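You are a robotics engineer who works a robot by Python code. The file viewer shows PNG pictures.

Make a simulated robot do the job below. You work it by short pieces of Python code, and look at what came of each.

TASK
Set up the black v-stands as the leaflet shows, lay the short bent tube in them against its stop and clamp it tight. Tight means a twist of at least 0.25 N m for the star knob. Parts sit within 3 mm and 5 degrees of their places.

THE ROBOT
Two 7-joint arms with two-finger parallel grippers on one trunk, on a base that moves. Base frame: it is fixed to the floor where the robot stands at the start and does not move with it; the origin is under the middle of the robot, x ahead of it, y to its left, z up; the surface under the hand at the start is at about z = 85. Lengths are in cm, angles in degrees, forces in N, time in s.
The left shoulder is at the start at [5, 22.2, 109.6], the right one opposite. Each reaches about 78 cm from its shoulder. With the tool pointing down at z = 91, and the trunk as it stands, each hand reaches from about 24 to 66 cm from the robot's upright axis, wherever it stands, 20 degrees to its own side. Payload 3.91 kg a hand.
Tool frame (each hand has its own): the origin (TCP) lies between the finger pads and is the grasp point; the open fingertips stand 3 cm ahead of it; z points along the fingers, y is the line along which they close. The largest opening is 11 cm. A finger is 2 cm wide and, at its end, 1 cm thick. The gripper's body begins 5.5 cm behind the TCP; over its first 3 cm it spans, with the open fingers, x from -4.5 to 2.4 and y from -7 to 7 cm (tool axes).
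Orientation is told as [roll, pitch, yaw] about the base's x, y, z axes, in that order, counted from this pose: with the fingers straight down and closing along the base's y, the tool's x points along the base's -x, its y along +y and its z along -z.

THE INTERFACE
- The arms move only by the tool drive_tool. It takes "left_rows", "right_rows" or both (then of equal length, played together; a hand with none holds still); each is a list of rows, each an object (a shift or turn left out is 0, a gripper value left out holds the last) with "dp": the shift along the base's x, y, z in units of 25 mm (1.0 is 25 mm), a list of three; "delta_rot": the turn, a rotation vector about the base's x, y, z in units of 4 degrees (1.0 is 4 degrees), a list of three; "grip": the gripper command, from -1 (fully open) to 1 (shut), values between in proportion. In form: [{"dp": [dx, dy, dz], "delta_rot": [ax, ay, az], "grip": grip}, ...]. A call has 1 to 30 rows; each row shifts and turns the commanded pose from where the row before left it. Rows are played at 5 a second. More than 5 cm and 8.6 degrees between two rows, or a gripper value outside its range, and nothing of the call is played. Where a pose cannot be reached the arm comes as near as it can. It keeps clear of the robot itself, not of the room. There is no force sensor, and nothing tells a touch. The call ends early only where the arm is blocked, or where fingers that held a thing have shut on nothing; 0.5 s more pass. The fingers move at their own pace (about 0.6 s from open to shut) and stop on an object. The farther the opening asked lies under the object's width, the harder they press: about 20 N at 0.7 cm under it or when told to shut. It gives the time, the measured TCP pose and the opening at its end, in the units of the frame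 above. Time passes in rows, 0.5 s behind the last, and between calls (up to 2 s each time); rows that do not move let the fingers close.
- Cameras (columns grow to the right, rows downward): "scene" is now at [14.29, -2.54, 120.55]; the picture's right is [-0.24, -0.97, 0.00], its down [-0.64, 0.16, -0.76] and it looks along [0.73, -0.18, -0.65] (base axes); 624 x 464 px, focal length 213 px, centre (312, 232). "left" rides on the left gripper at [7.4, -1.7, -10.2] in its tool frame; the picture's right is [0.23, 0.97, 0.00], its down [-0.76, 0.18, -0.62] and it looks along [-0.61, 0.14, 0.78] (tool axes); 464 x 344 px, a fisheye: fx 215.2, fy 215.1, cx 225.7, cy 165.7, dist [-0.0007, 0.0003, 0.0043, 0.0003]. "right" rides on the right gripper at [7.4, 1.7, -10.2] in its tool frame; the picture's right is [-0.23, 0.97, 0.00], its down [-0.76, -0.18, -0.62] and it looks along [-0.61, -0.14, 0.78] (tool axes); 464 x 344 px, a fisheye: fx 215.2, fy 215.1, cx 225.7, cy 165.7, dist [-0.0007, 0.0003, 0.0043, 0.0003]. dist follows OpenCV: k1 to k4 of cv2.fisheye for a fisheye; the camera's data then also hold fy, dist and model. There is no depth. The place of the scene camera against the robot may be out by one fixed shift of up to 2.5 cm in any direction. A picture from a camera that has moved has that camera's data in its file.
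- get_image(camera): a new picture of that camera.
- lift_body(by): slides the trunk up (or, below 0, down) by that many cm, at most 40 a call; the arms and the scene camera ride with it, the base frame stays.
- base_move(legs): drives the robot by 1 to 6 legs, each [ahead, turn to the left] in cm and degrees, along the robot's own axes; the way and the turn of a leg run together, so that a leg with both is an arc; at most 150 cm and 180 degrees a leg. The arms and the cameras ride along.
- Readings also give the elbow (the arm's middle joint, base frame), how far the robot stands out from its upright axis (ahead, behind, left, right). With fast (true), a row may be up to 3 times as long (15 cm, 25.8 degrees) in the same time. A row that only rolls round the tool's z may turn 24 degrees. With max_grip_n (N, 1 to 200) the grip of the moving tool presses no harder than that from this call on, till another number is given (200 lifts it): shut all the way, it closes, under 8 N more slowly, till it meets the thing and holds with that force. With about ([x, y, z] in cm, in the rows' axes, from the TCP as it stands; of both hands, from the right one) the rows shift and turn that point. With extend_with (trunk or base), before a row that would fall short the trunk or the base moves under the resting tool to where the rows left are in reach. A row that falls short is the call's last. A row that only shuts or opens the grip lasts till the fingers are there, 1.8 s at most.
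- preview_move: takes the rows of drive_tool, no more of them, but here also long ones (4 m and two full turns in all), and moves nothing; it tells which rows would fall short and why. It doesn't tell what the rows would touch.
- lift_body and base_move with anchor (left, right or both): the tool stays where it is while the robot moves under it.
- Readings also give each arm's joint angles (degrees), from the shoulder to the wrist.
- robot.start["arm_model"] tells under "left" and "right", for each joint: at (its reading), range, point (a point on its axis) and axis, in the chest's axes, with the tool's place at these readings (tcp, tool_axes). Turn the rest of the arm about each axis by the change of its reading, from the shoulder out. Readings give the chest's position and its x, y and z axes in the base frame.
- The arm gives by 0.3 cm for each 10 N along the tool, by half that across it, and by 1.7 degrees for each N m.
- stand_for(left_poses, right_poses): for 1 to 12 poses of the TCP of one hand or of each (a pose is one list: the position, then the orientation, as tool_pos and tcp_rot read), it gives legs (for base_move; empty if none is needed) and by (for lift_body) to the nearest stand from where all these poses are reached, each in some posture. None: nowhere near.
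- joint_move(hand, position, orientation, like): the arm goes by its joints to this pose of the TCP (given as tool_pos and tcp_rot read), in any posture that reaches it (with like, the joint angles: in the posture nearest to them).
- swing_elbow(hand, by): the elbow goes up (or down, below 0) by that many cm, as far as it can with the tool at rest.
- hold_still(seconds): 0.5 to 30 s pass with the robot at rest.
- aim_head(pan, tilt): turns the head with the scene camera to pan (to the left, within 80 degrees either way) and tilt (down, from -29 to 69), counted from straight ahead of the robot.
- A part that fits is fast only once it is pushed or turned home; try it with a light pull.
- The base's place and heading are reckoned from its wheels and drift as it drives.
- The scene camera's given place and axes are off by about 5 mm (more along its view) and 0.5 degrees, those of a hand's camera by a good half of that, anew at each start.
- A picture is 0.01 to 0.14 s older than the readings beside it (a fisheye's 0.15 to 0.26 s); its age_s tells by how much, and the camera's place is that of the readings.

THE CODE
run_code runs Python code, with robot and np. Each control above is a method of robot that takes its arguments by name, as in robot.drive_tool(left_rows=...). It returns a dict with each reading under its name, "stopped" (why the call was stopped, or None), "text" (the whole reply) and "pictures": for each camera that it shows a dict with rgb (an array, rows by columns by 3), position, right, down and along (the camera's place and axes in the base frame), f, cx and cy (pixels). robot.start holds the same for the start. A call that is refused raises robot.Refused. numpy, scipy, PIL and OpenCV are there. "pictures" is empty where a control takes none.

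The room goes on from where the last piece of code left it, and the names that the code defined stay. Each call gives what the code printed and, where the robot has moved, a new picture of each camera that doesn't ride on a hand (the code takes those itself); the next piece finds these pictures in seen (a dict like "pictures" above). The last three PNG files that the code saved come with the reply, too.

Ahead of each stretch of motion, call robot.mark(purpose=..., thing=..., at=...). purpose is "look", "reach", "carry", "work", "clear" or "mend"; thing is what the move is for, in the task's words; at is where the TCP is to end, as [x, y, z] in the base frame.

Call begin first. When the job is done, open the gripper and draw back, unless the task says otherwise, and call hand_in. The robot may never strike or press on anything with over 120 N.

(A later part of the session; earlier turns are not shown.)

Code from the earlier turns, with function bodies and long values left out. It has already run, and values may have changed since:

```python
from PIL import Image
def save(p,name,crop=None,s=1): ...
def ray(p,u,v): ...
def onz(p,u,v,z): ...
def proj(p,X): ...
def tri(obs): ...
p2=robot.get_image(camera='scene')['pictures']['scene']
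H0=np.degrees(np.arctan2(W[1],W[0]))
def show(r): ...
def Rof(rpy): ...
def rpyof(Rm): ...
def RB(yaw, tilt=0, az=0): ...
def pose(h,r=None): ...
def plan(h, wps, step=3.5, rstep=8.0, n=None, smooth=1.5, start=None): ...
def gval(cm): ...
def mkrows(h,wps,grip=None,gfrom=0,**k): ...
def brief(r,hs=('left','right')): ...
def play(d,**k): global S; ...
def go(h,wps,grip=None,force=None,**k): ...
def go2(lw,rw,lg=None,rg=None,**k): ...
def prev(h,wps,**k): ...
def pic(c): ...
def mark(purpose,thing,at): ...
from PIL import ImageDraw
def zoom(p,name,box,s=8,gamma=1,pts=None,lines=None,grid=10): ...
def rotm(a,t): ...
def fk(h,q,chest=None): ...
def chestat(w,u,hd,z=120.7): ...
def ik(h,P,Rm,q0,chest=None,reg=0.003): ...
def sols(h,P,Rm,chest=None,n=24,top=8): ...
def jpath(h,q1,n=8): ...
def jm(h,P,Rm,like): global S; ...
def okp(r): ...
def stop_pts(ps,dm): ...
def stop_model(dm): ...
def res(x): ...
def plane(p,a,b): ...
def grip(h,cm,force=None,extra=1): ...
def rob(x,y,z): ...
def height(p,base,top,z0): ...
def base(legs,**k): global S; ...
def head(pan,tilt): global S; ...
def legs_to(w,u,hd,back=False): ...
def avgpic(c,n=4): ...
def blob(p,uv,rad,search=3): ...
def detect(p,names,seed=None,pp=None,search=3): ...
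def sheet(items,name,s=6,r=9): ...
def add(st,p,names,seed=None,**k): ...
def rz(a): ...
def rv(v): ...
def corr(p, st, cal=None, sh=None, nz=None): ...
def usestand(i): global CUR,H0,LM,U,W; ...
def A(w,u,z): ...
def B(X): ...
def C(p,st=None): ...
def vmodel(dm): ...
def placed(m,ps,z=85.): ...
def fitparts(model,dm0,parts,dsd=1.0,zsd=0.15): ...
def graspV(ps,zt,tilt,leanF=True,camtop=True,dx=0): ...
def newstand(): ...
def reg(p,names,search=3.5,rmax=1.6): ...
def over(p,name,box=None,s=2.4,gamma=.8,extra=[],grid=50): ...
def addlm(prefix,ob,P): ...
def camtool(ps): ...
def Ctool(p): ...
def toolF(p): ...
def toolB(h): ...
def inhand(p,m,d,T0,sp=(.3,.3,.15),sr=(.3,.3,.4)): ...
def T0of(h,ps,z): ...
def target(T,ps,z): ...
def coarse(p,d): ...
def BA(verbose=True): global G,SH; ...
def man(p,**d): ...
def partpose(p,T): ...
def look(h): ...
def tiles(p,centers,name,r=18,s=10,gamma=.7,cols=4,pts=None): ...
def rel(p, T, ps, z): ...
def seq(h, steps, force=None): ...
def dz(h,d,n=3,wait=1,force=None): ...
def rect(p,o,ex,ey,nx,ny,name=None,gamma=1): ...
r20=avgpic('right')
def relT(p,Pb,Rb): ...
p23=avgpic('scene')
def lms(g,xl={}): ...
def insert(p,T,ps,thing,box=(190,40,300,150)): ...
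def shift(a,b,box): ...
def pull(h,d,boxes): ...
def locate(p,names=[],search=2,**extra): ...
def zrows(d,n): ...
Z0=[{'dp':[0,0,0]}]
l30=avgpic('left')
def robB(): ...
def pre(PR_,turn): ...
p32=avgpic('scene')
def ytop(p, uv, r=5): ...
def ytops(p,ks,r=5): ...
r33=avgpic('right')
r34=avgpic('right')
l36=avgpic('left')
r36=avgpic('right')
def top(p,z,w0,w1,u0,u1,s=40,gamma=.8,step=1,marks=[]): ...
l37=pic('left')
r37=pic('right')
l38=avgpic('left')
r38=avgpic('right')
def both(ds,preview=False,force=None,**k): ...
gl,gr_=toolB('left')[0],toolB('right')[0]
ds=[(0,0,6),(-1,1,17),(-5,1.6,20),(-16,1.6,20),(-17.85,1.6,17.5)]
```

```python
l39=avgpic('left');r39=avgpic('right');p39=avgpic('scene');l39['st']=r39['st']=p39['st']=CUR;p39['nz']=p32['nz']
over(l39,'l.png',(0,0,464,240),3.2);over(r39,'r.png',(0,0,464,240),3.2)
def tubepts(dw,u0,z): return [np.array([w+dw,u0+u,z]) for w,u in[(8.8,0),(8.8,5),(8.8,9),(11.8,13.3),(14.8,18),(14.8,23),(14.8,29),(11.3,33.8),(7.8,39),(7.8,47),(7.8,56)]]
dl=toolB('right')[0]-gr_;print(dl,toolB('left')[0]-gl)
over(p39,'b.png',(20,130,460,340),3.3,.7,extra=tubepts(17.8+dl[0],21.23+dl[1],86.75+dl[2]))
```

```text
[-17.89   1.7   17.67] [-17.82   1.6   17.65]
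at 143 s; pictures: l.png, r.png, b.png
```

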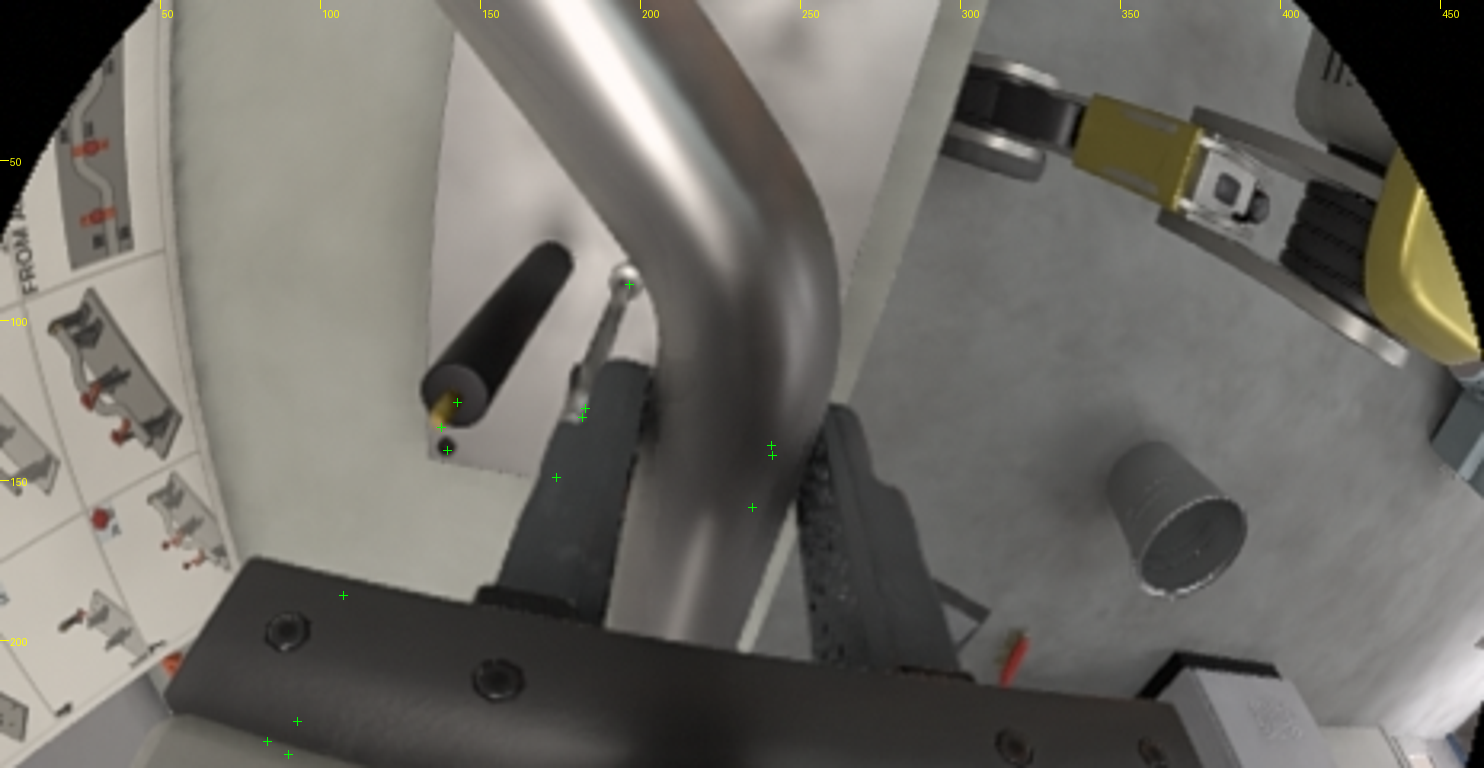

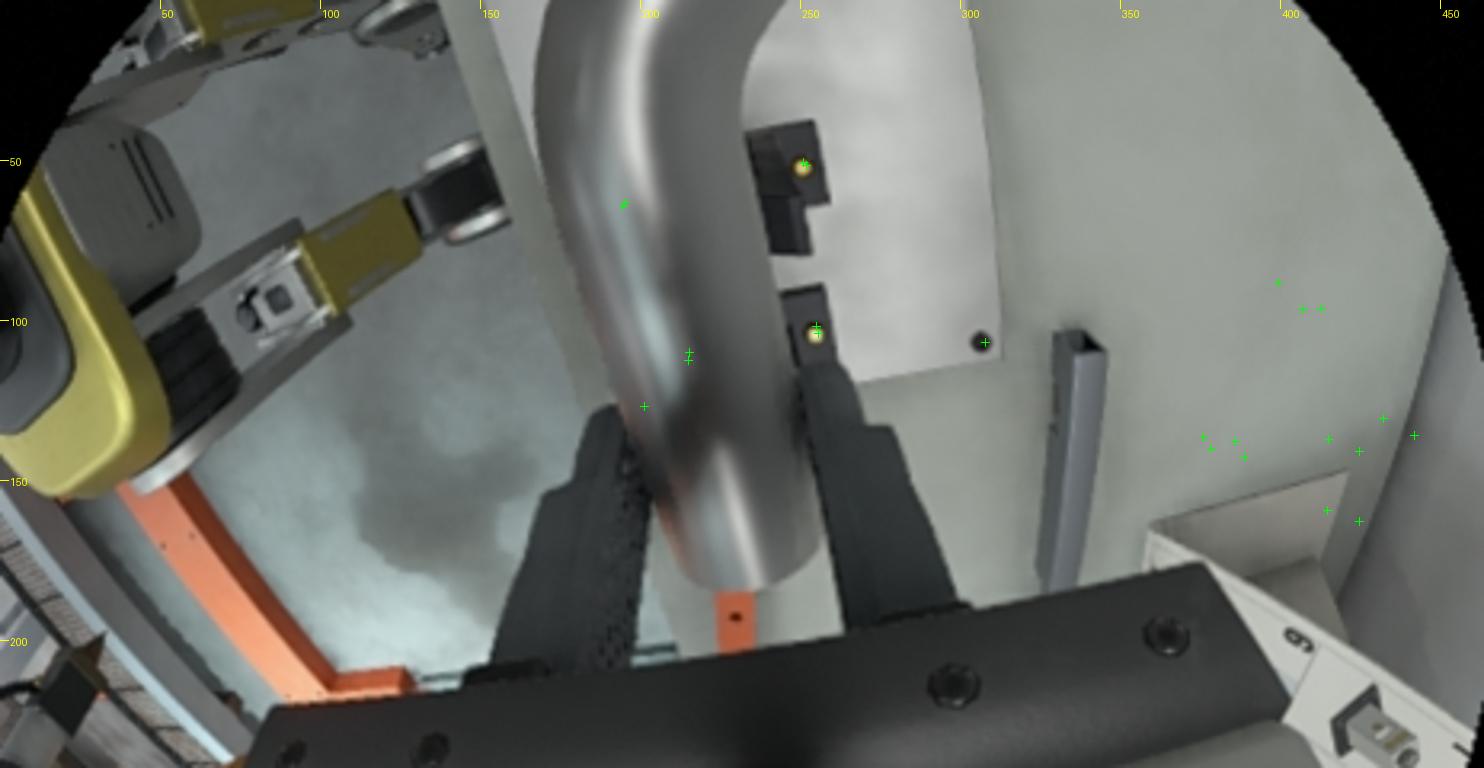

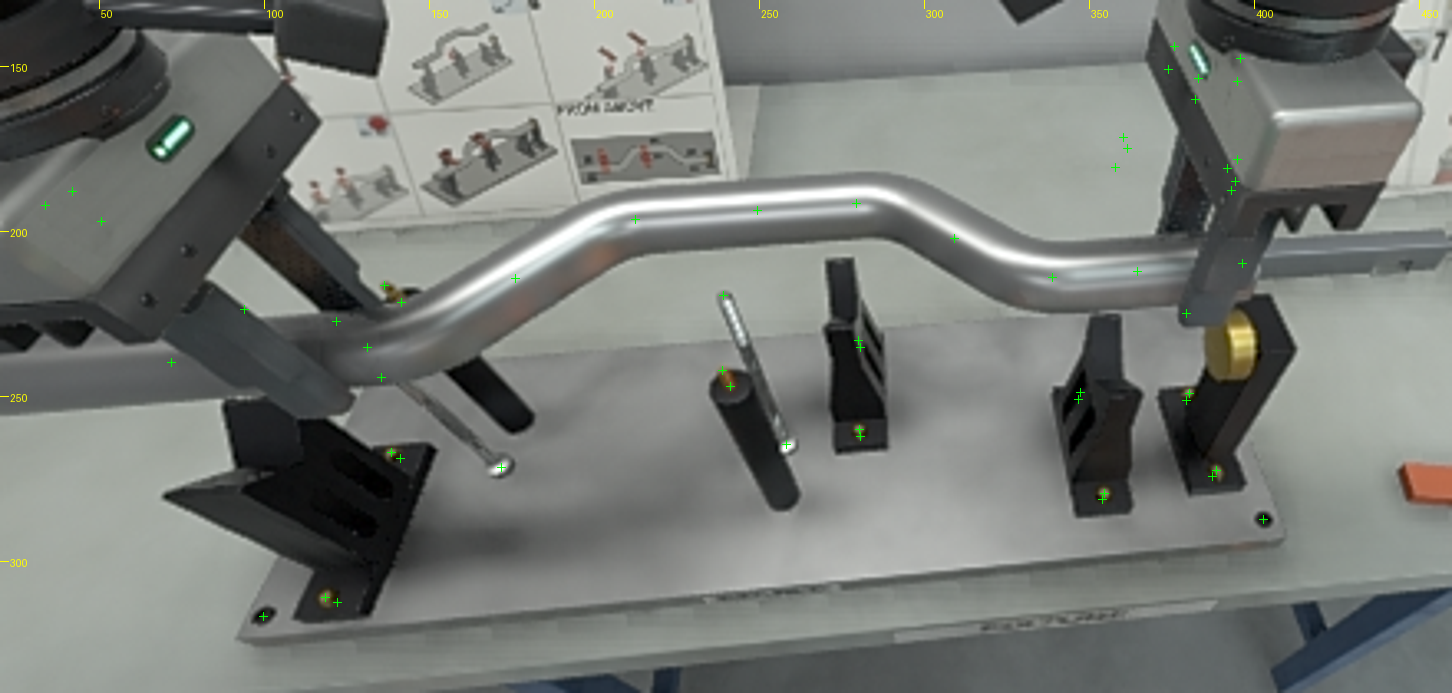

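```python
locate(r39,['cBR'],2,**ytops(r39,['Rbt','Sbt']));locate(l39,['cBL'],2,nutL=(195.3,88),postL=(142.2,123.8))
print(toolF(r39)[0],toolF(l39)[0])
qt=Ctool(r39);th=np.radians(np.linspace(-110,110,23))
def rim(x,zc=1.85,y=0): return np.stack([np.full_like(th,x),y+1.685*np.sin(th),zc-1.685*np.cos(th)],1)
a_=zoom(r39,None,(195,150,275,205),10,.8,lines=[proj(qt,rim(x)) for x in(-2.2,-2.6)])
q=C(r36);t2=np.radians(np.linspace(0,360,37))
def circ(u,r=1.6,z=97.74): return np.stack([8.8+r*np.sin(t2),np.full_like(t2,u),z+r*np.cos(t2)],1)
b_=zoom(r36,None,(20,195,80,250),10,.8,lines=[proj(q,circ(22.26))])
c_=zoom(p39,None,(370,210,420,265),10,.8,lines=[proj(C(p39),circ(22.26))])
Image.fromarray(np.hstack([a_,b_,c_])).save('a.png')
print(toolF(r34)[0])
```

```text
{'Rbt': [-1.1, 0.9], 'Sbt': [-0.8, 0.4]}
nz [ 0.07 -0.01 -0.08  0.02  0.07  0.08] {'cBR': [-0.1, -0.2], 'Rbt': [-0.1, 0.4], 'Sbt': [0.1, 0.1]}
nz [ 0.08  0.15 -0.04 -0.07  0.01 -0.  ] {'cBL': [0.2, -0.1], 'nutL': [-0.8, 0.3], 'postL': [-0.0, -0.3]}
[  8.74  25.39 106.18] [  7.64  63.15 106.29]
[ 9.15 20.74 98.32]
at 143 s; pictures: a.png
```

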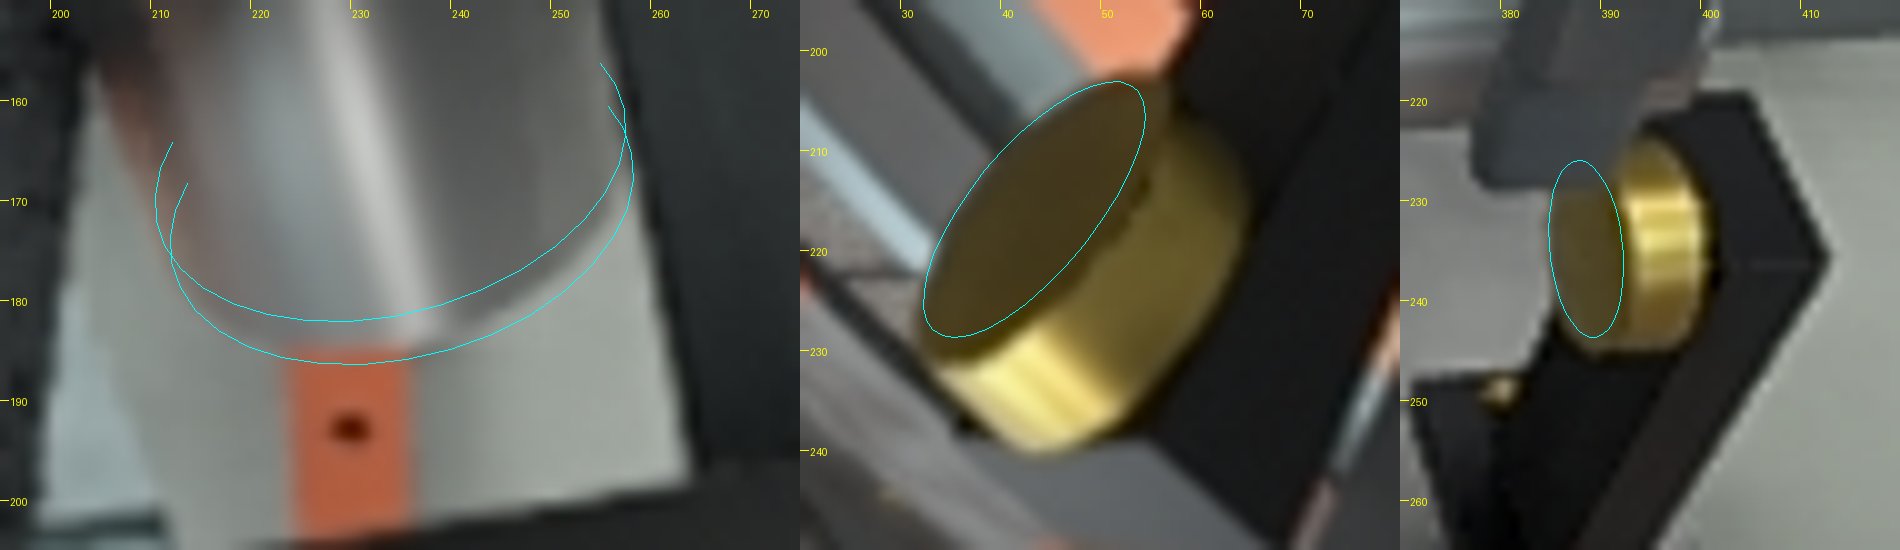

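```python
both([(0.1,-.25,-2),(0.1,-.25,-6.3)],step=1.2,smooth=.4)
r40=avgpic('right');l40=avgpic('left');p40=avgpic('scene');r40['st']=l40['st']=p40['st']=CUR;p40['nz']=p32['nz']
Image.fromarray(np.hstack([zoom(r40,None,(160,40,300,215),5.5,.7),zoom(p40,None,(330,190,430,265),962/75,.7).resize((1000,962))])).save('a.png')
zoom(p40,'b.png',(20,130,460,340),3.3,.7,grid=50)
```

```text
t 145.3 stopped: None
  left B [ 8.   62.97 99.82] rot [0.1, -0.2, 66.7] yawB 90.1 open 3.38 q [91.6, 58.1, -94.5, 123.5, -91.1, 87.1, -28.7] elbB [ -7.76  87.01 120.85]
  right B [ 8.94 25.12 99.84] rot [-0.1, -0.2, -113.5] yawB -90.1 open 3.37 q [91.6, 50.8, -94.6, 126.5, -91.1, 86.9, -10.1] elbB [  2.02  -2.74 120.7 ]
at 145 s; pictures: scene, a.png, b.png
```

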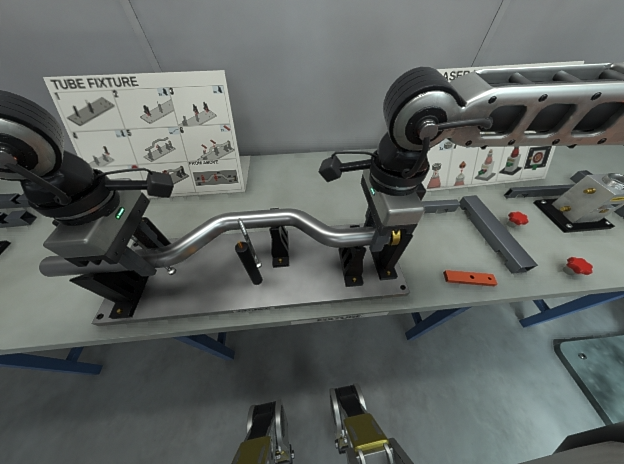

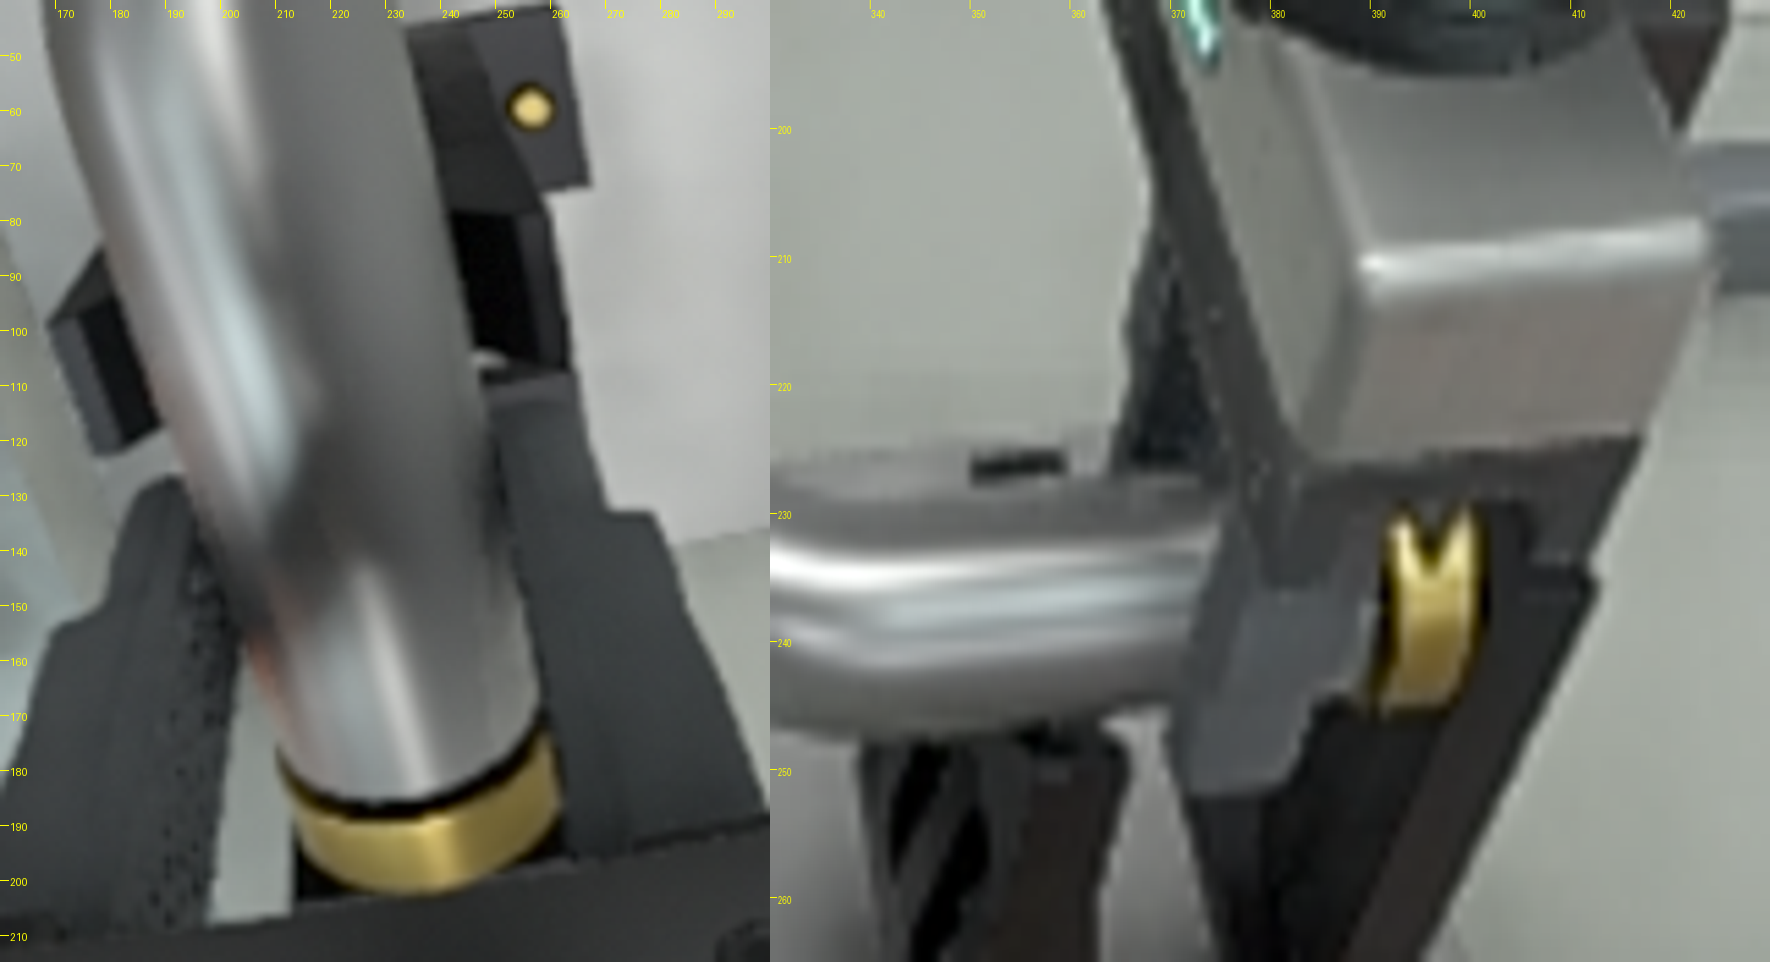

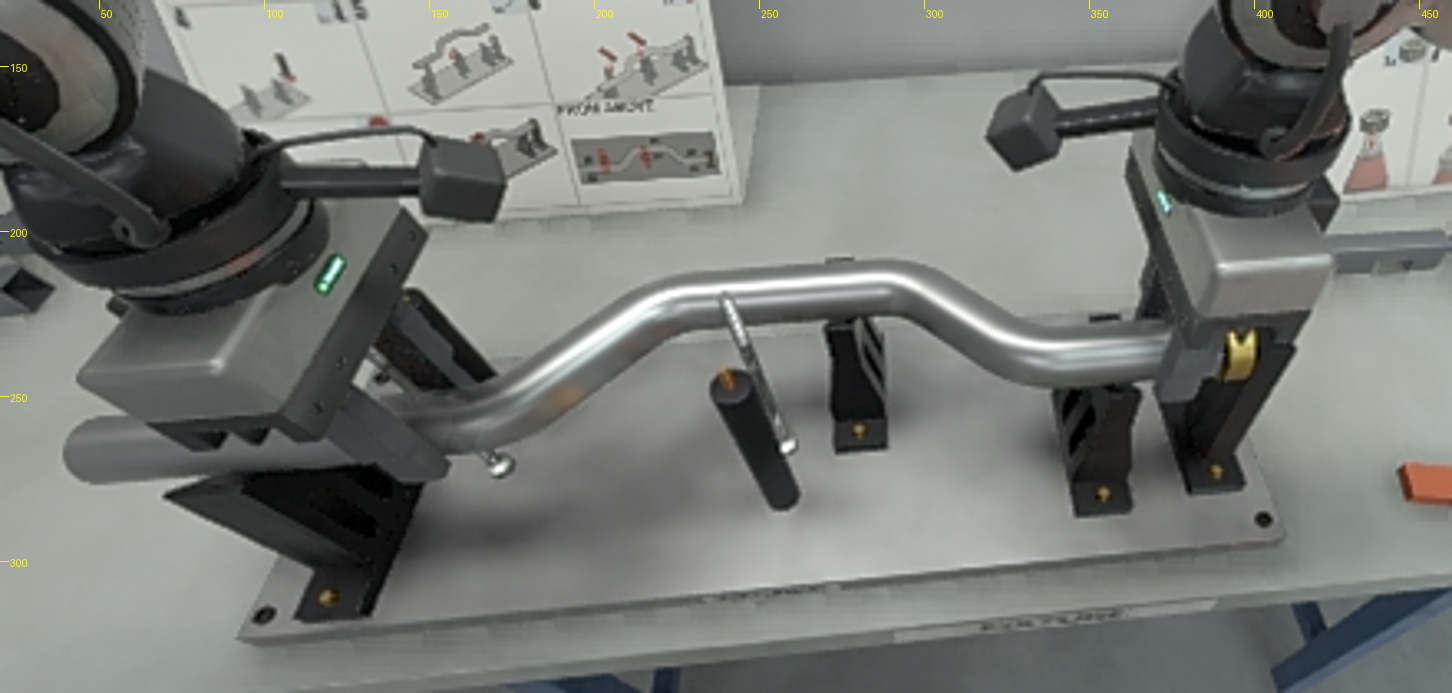

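```python
def bothrows(ds,wait=1):
    rows=[{'dp':[float(x) for x in rz(H0)@np.array(d)/2.5]} for d in ds]+Z0*wait
    return play({'left':rows,'right':rows})
mark('work','short bent tube',A(8.85,24.75,99.55))
bothrows([(-.03,-.17,-.03),(-.02,-.17,-.08),(0,0,-.15),(0,0,-.17)],2)
r41=avgpic('right');p41=avgpic('scene');r41['st']=p41['st']=CUR;p41['nz']=p32['nz']
Image.fromarray(np.hstack([zoom(r_,None,(200,150,275,210),11,.7) for r_ in(r40,r41)])).save('a.png')
print(shift(r40,r41,(246,48,268,72)),shift(p40,p41,(396,240,420,268)))
```

```text
t 146.6 stopped: None
  left B [ 7.81 62.83 99.7 ] rot [-0.3, -0.1, 66.9] yawB 90.3 open 3.38 q [91.3, 57.8, -94.5, 123.9, -91.6, 86.8, -27.8] elbB [ -7.79  87.24 120.21]
  right B [ 8.99 24.77 99.73] rot [0.3, -0.2, -113.4] yawB -90.0 open 3.37 q [91.3, 51.5, -94.6, 126.8, -91.8, 86.7, -10.6] elbB [  2.04  -3.04 120.48]
[-1.4  -2.69] [-0.5   0.24]
at 147 s; pictures: scene, a.png
```

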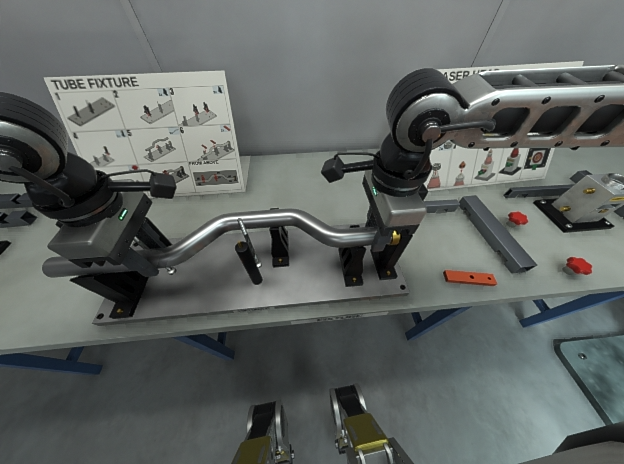

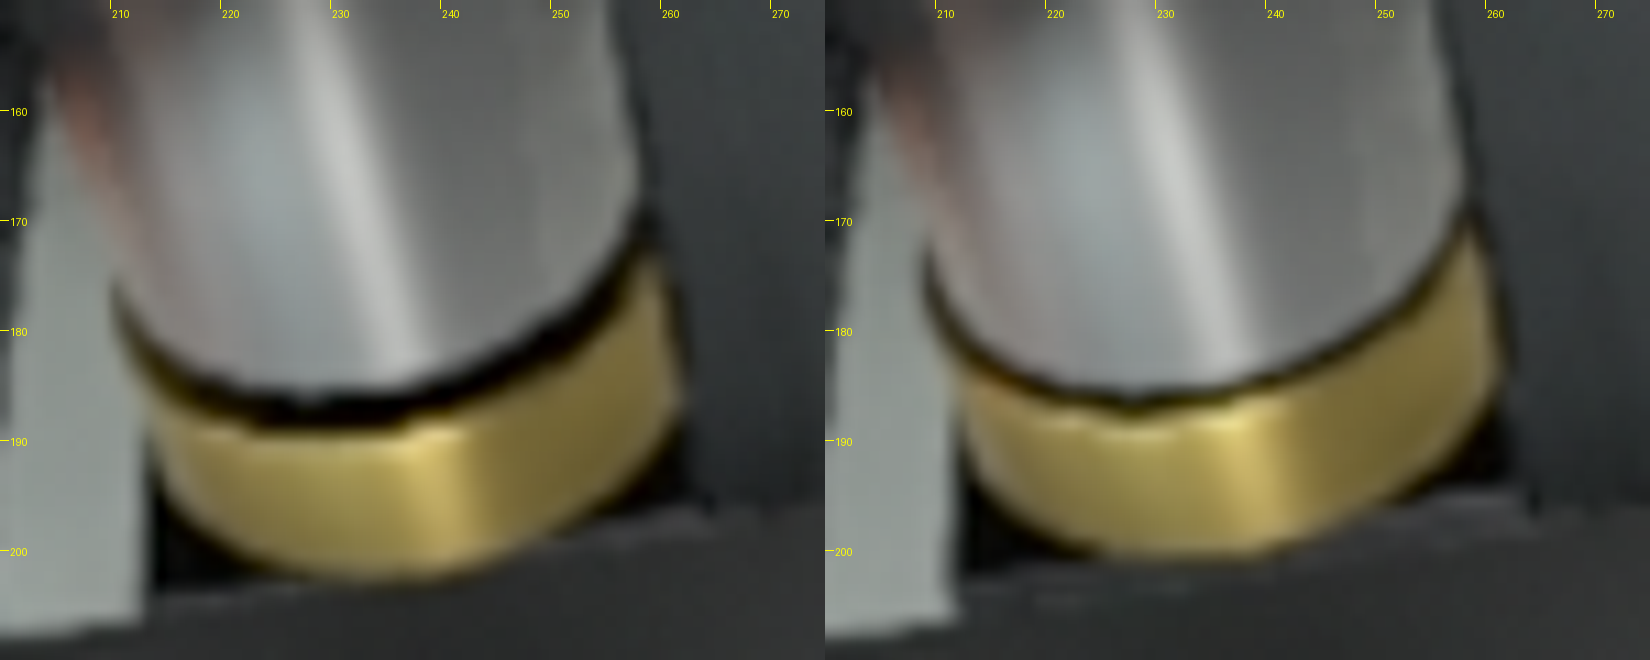

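```python
bx=dict(stoptop=(402,234,420,252),stopfoot=(376,266,410,294),rstand=(335,247,369,256),rfoot=(338,272,368,290),mstand=(266,229,292,240),mfoot=(268,252,294,272),post=(232,236,262,288))
print({k:shift(p40,p41,b) for k,b in bx.items()})
bothrows([(0,-.06,.07),(0,-.06,.07)],2)
r42=avgpic('right');p42=avgpic('scene');r42['st']=p42['st']=CUR;p42['nz']=p32['nz']
Image.fromarray(np.hstack([zoom(r_,None,(200,150,275,210),11,.7) for r_ in(r41,r42)])).save('a.png')
print({k:shift(p40,p42,b) for k,b in bx.items()})
print(shift(r41,r42,(246,48,268,72)))
for r_ in(r40,r41,r42): print(r_['rgb'][180:204,227:231,1].mean(1).round())
```

```text
{'stoptop': array([-0.14, -0.43], dtype=float32), 'stopfoot': array([-0.12, -0.15], dtype=float32), 'rstand': array([-0.03, -0.34], dtype=float32), 'rfoot': array([-0.1, -0.1], dtype=float32), 'mstand': array([-0.03, -0.13], dtype=float32), 'mfoot': array([-0.07, -0.2 ], dtype=float32), 'post': array([ 0.09, -0.14], dtype=float32)}
t 147.5 stopped: None
  left B [ 7.81 62.8  99.7 ] rot [-0.3, -0.1, 66.9] yawB 90.3 open 3.38 q [91.3, 57.6, -94.5, 124.0, -91.5, 86.9, -27.6] elbB [ -7.55  86.93 120.48]
  right B [ 8.99 24.74 99.73] rot [0.3, -0.1, -113.4] yawB -90.0 open 3.37 q [91.4, 51.8, -94.6, 127.0, -91.8, 86.7, -10.6] elbB [  1.75  -3.18 120.49]
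{'stoptop': array([0.08, 0.08], dtype=float32), 'stopfoot': array([ 0.16, -0.12], dtype=float32), 'rstand': array([ 0.28, -0.14], dtype=float32), 'rfoot': array([ 0.09, -0.04], dtype=float32), 'mstand': array([ 0.21, -0.  ], dtype=float32), 'mfoot': array([ 0.14, -0.16], dtype=float32), 'post': array([ 0.21, -0.12], dtype=float32)}
[-0.04 -0.09]
[116. 115. 115. 116. 103.  53.  15.   2.   3.  47. 112. 124. 116. 108. 103.  98.  94.  89.  84.  81.  79.  58.  35.  29.]
[118. 117. 116. 116. 103.  52.  17.  36.  94. 152. 133. 119. 112. 107. 102.  97.  92.  88.  84.  77.  52.  32.  27.  28.]
[122. 120. 120. 119. 106.  53.  27.  70. 122. 145. 130. 120. 115. 110. 105. 101.  97.  93.  89.  78.  52.  34.  29.  30.]
at 148 s; pictures: scene, a.png
```

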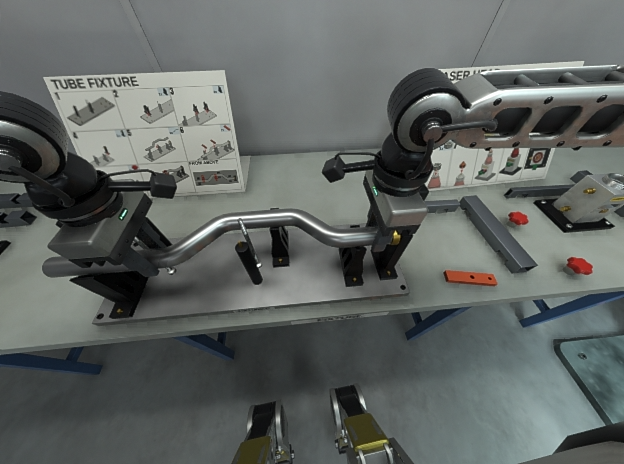

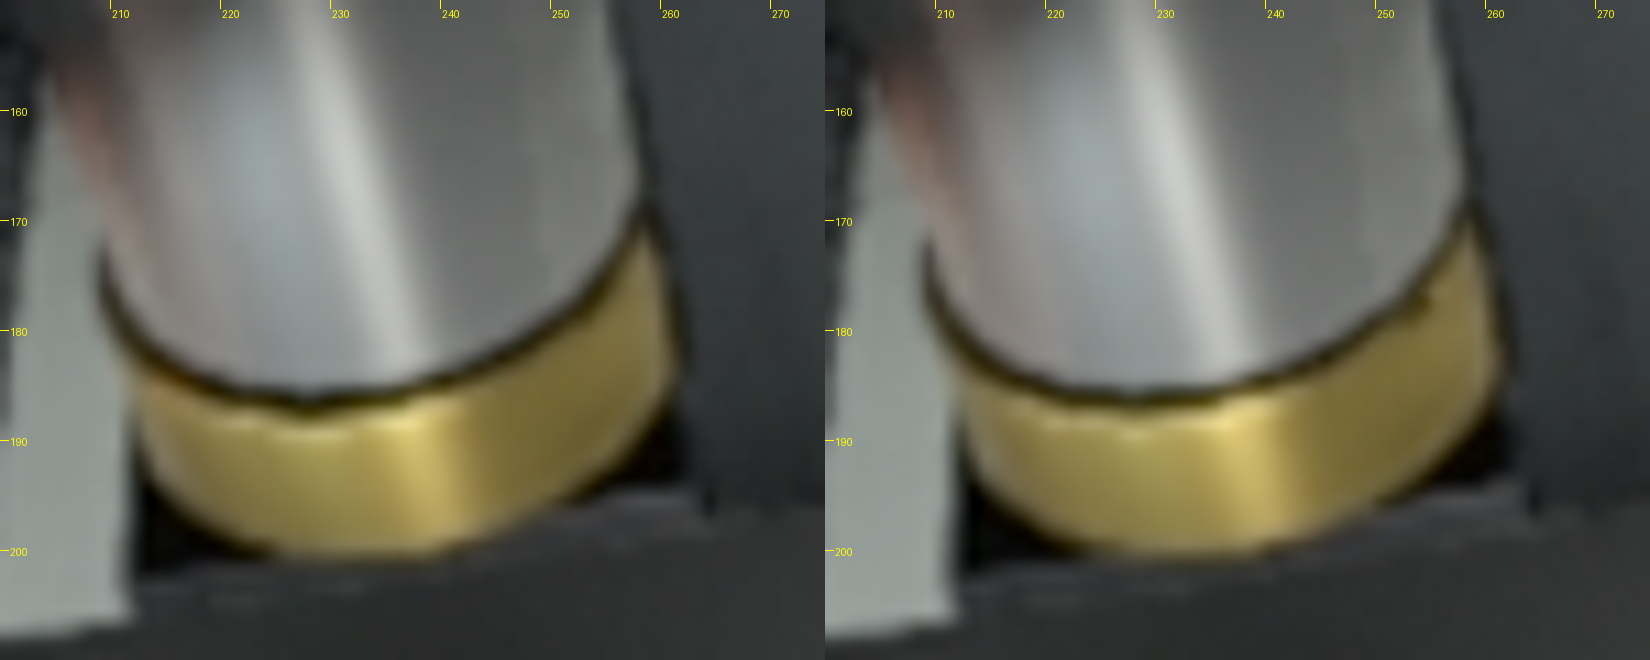

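```python
Image.fromarray(np.vstack([np.hstack([zoom(r33,None,(75,105,145,145),11,.9),zoom(r20,None,(135,32,205,72),11,.9)]),np.hstack([zoom(p32,None,(435,258,505,298),11,.9),zoom(l30,None,(330,162,400,202),11,.9)])])).save('a.png')
q=C(p23);print('body',onz(q,244,215.7,104.9),onz(q,310,215.7,104.9))
zoom(p2,'b.png',(0,160,380,330),4,.6,grid=20)
```

```text
body [ 12.7   48.43 104.9 ] [ 12.82  37.36 104.9 ]
at 148 s; pictures: a.png, b.png
```

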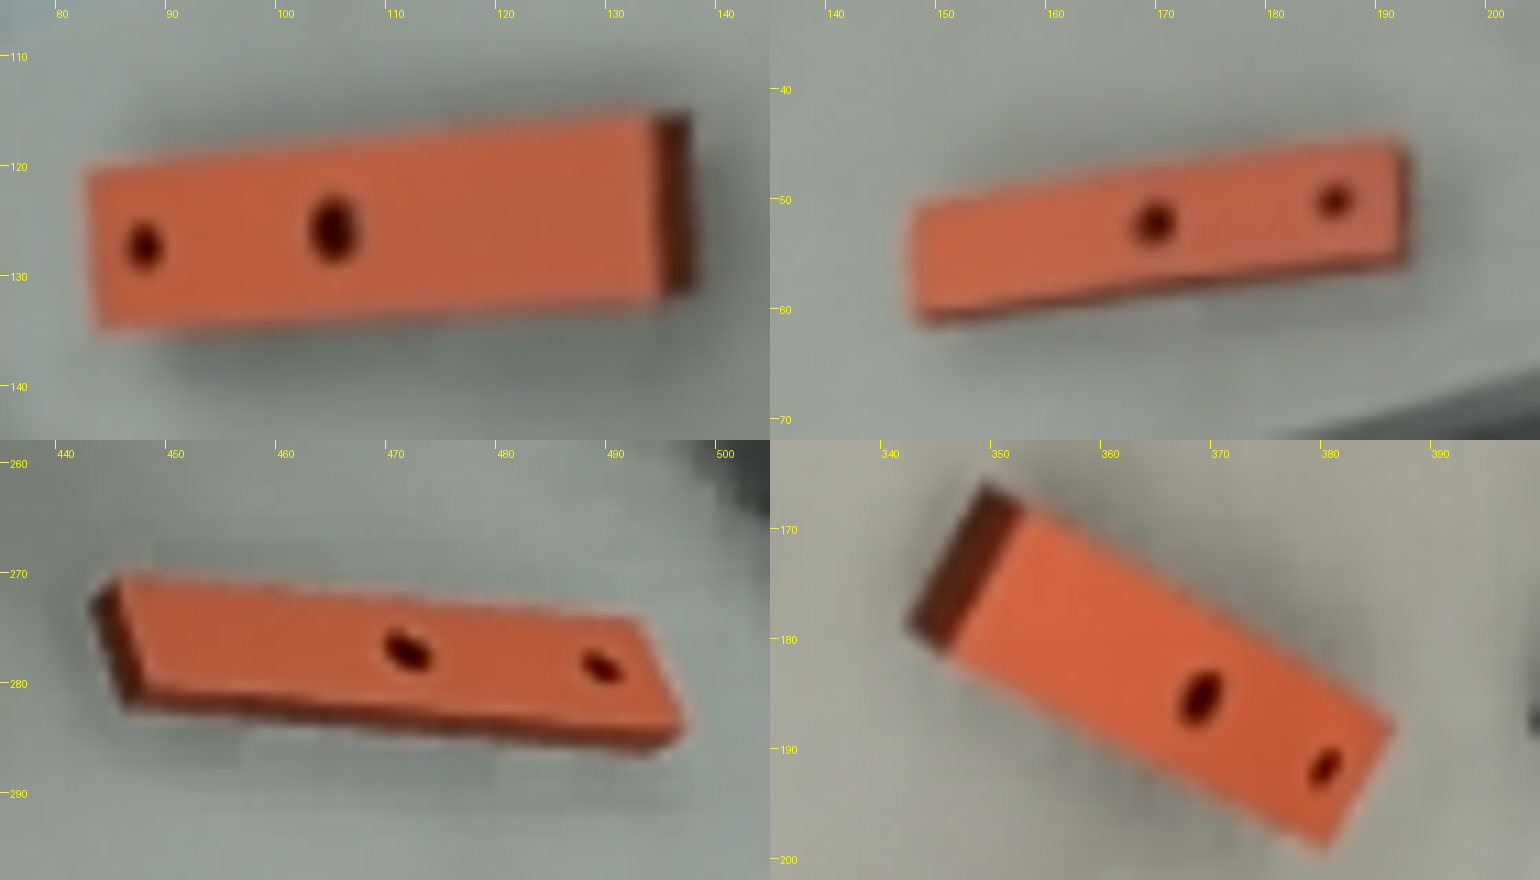

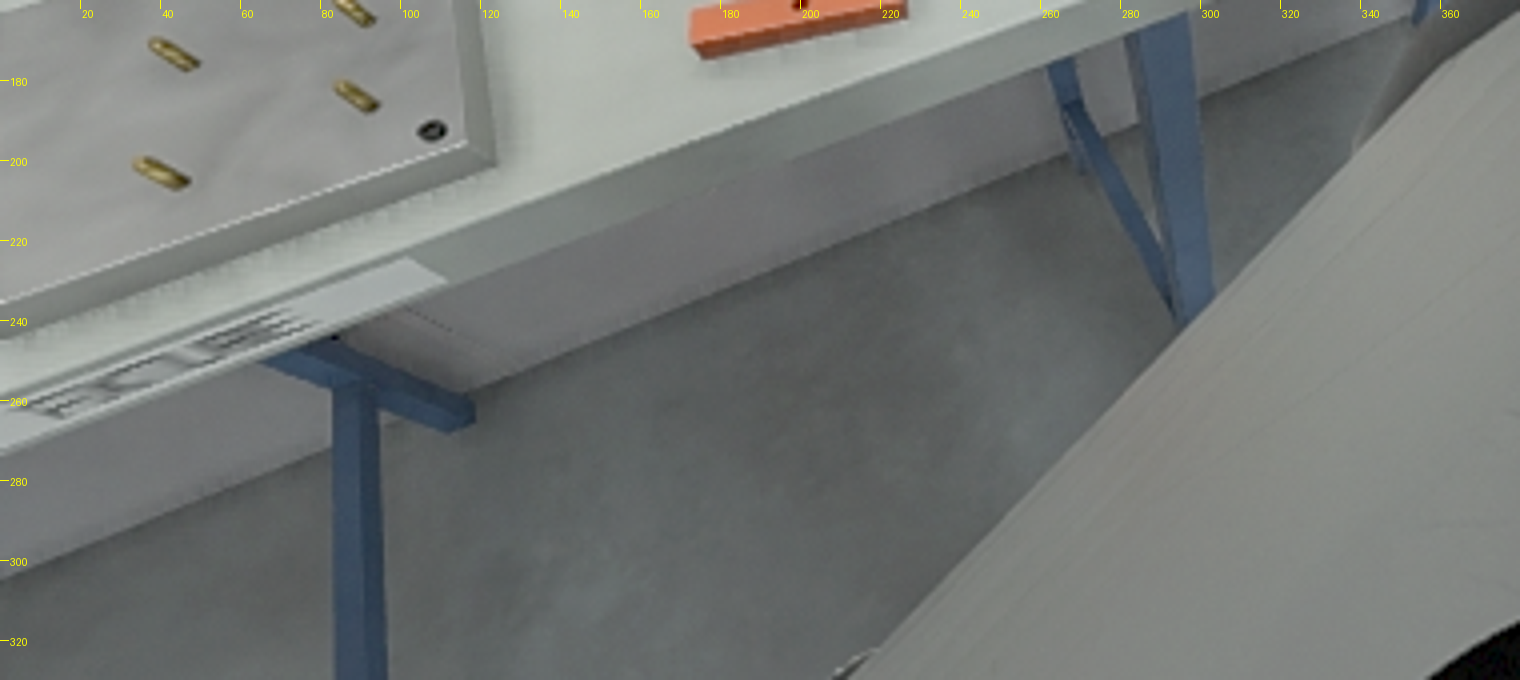

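```python
def smodel(dm):
    Ln,Lh,Ws,Ts,Xe=dm;d=dict(c=(0,0,Ts),e=(-Xe,0,Ts),c0=(0,0,0),e0=(-Xe,0,0))
    for a,x in(('n',Ln),('h',-Lh)):
        for b,sy in(('L',1),('R',-1)): d[a+b+'0']=(x,sy*Ws,0);d[a+b+'1']=(x,sy*Ws,Ts)
    return {k:np.array(v,float) for k,v in d.items()}
os1=[(r33,dict(nL1=(134,115),nR1=(135,132.5),hL1=(82.7,120.3),hR1=(83.8,135.3),c=(105.3,125.7),e=(88.1,127.3),nL0=(137.7,115.3))),
(r20,dict(nR1=(147.8,50.5),hR1=(192,44.3),c=(170,52.2),e=(186.3,50.2),nL0=(148.5,61.8),hL0=(193.2,56.2))),
(p32,dict(nR1=(445.7,269.8),nL1=(448.5,280.5),nL0=(446.3,282.7),hR1=(493,274),hL1=(497.7,284.3),c=(472.1,277.3),e=(489.6,278.6))),
(l30,dict(nR0=(349.5,165.5),nL0=(342.2,178.8),nR1=(353.5,168),nL1=(346.2,181.6),hR1=(387,187.5),hL1=(380.3,199.5),c=(369.1,185.5),e=(380.4,191.8)))]
(s1,),zs1,dms=fitparts(smodel,[5,5,1.4,1.1,3.6],[([4,2.4,80],os1)])
q=C(p2);print('wall',[onz(q,u,v,0) for u,v in[(0,304.5),(160,243),(240,209),(330,173.5)]])
Pl,Rl=pose('left');Pr,Rr=pose('right')
lw=[(Pl+[0,0,8],Rl),(A(2,68,111),Rl)]
rw=[(Pr+[0,0,7],Rr),(A(5.5,10,105),RB(-96)),(A(s1[0],s1[1],94),RB(s1[2]+180))]
prev('left',lw);prev('right',rw+[(A(s1[0],s1[1],88.4),None)])
```

```text
poses [[ 4.11  2.07 78.74]] z 85.09 dm [5.2  4.74 1.2  1.1  3.58] 
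res px [ 0.1  0.4 -0.1  0.2 -0.2  0.1 -0.2  0.1 -0.   0.3  0.   0.2  0.1 -0.1 -0.   0.1 -0.   0.1  0.1  0.1  0.2  0.1  1.3  0.1  0.1  0.2 -0.4  0.2 -0.1
 -0.4 -0.4 -0.4 -0.3  0.  -0.2  0.1 -0.2 -0.1 -0.2  0.1  0.   0.1  0.   0.4  0.   0.  -0.2  0.4  0.   0.3  0.   0.1  0.1  0.1  0.   0.1]
wall [array([ 58.24, 135.75,  -0.  ]), array([56.51, 54.53,  0.  ]), array([57.89,  3.64,  0.  ]), array([ 57.46, -64.05,   0.  ])]
7 every row is in reach
14 every row is in reach
at 148 s; pictures: scene
```

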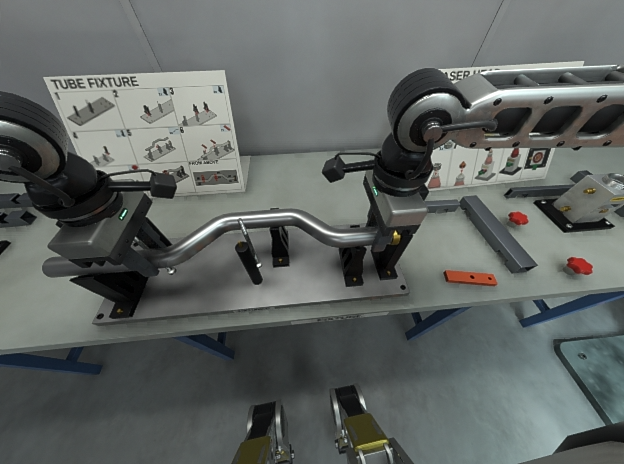

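```python
mark('clear','short bent tube',rw[0][0])
r0_=[{'dp':[float(x) for x in rz(H0)@np.array([0,.07,.08])/2.5]},{'grip':gval(5.0)}]
play({'left':r0_,'right':r0_})
r43=avgpic('right');print(r43['rgb'][180:204,227:231,1].mean(1).round())
mark('reach','orange strap',A(s1[0],s1[1],88.4))
go2(lw,rw,smooth=1,step=3)
zoom(r43,'a.png',(190,140,285,215),9,.7)
```

```text
t 148.3 stopped: None
  left B [ 7.73 62.65 99.59] rot [0.3, -0.1, 66.8] yawB 90.2 open 4.96 q [91.2, 57.4, -94.6, 123.5, -91.3, 87.0, -27.9] elbB [ -7.34  86.77 120.33]
  right B [ 8.93 24.48 99.75] rot [-0.2, -0.1, -113.3] yawB -89.9 open 4.96 q [91.2, 51.9, -94.6, 126.9, -91.4, 86.7, -10.9] elbB [  1.54  -3.44 120.46]
[113. 112. 111. 103.  78.  28.  38. 109. 157. 130. 117. 111. 106. 101.  96.  91.  87.  84.  76.  48.  31.  26.  26.  28.]
t 151.6 stopped: None
  left B [  2.03  67.87 111.07] rot [-0.7, 0.0, 66.8] yawB 90.2 open 4.96 q [106.1, 72.9, -84.1, 131.6, -72.7, 102.1, -33.3] elbB [-15.3   90.46 122.99]
  right B [ 4.05  2.38 93.91] rot [0.2, 0.1, -124.7] yawB -101.3 open 4.96 q [80.6, 97.8, -97.5, 128.3, -99.7, 75.8, -42.9] elbB [-20.07 -12.42 120.38]
at 152 s; pictures: scene, a.png
```

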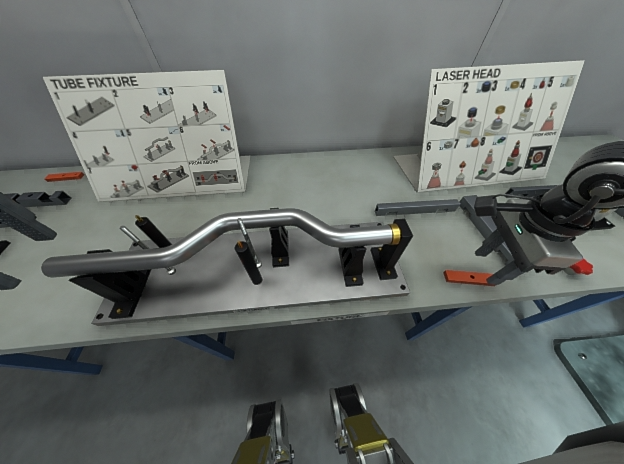

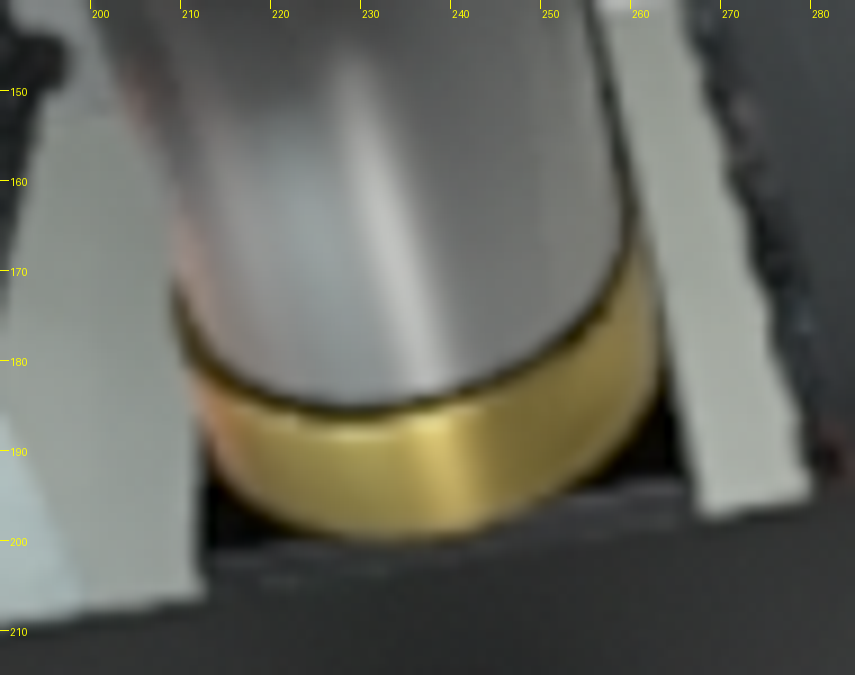

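```python
r44=avgpic('right');p44=avgpic('scene');l44=avgpic('left');r44['st']=p44['st']=l44['st']=CUR;p44['nz']=p32['nz']
over(r44,'a.png',(170,30,280,170),7,.9,extra=placed(smodel(dms),s1,zs1).values(),grid=10)
over(p44,'b.png',(20,130,460,340),3.3,.7,extra=tubepts(0,22.28,97.76));over(l44,'l.png',(0,0,464,240),3.2)
```

```text
at 152 s; pictures: a.png, b.png, l.png
```

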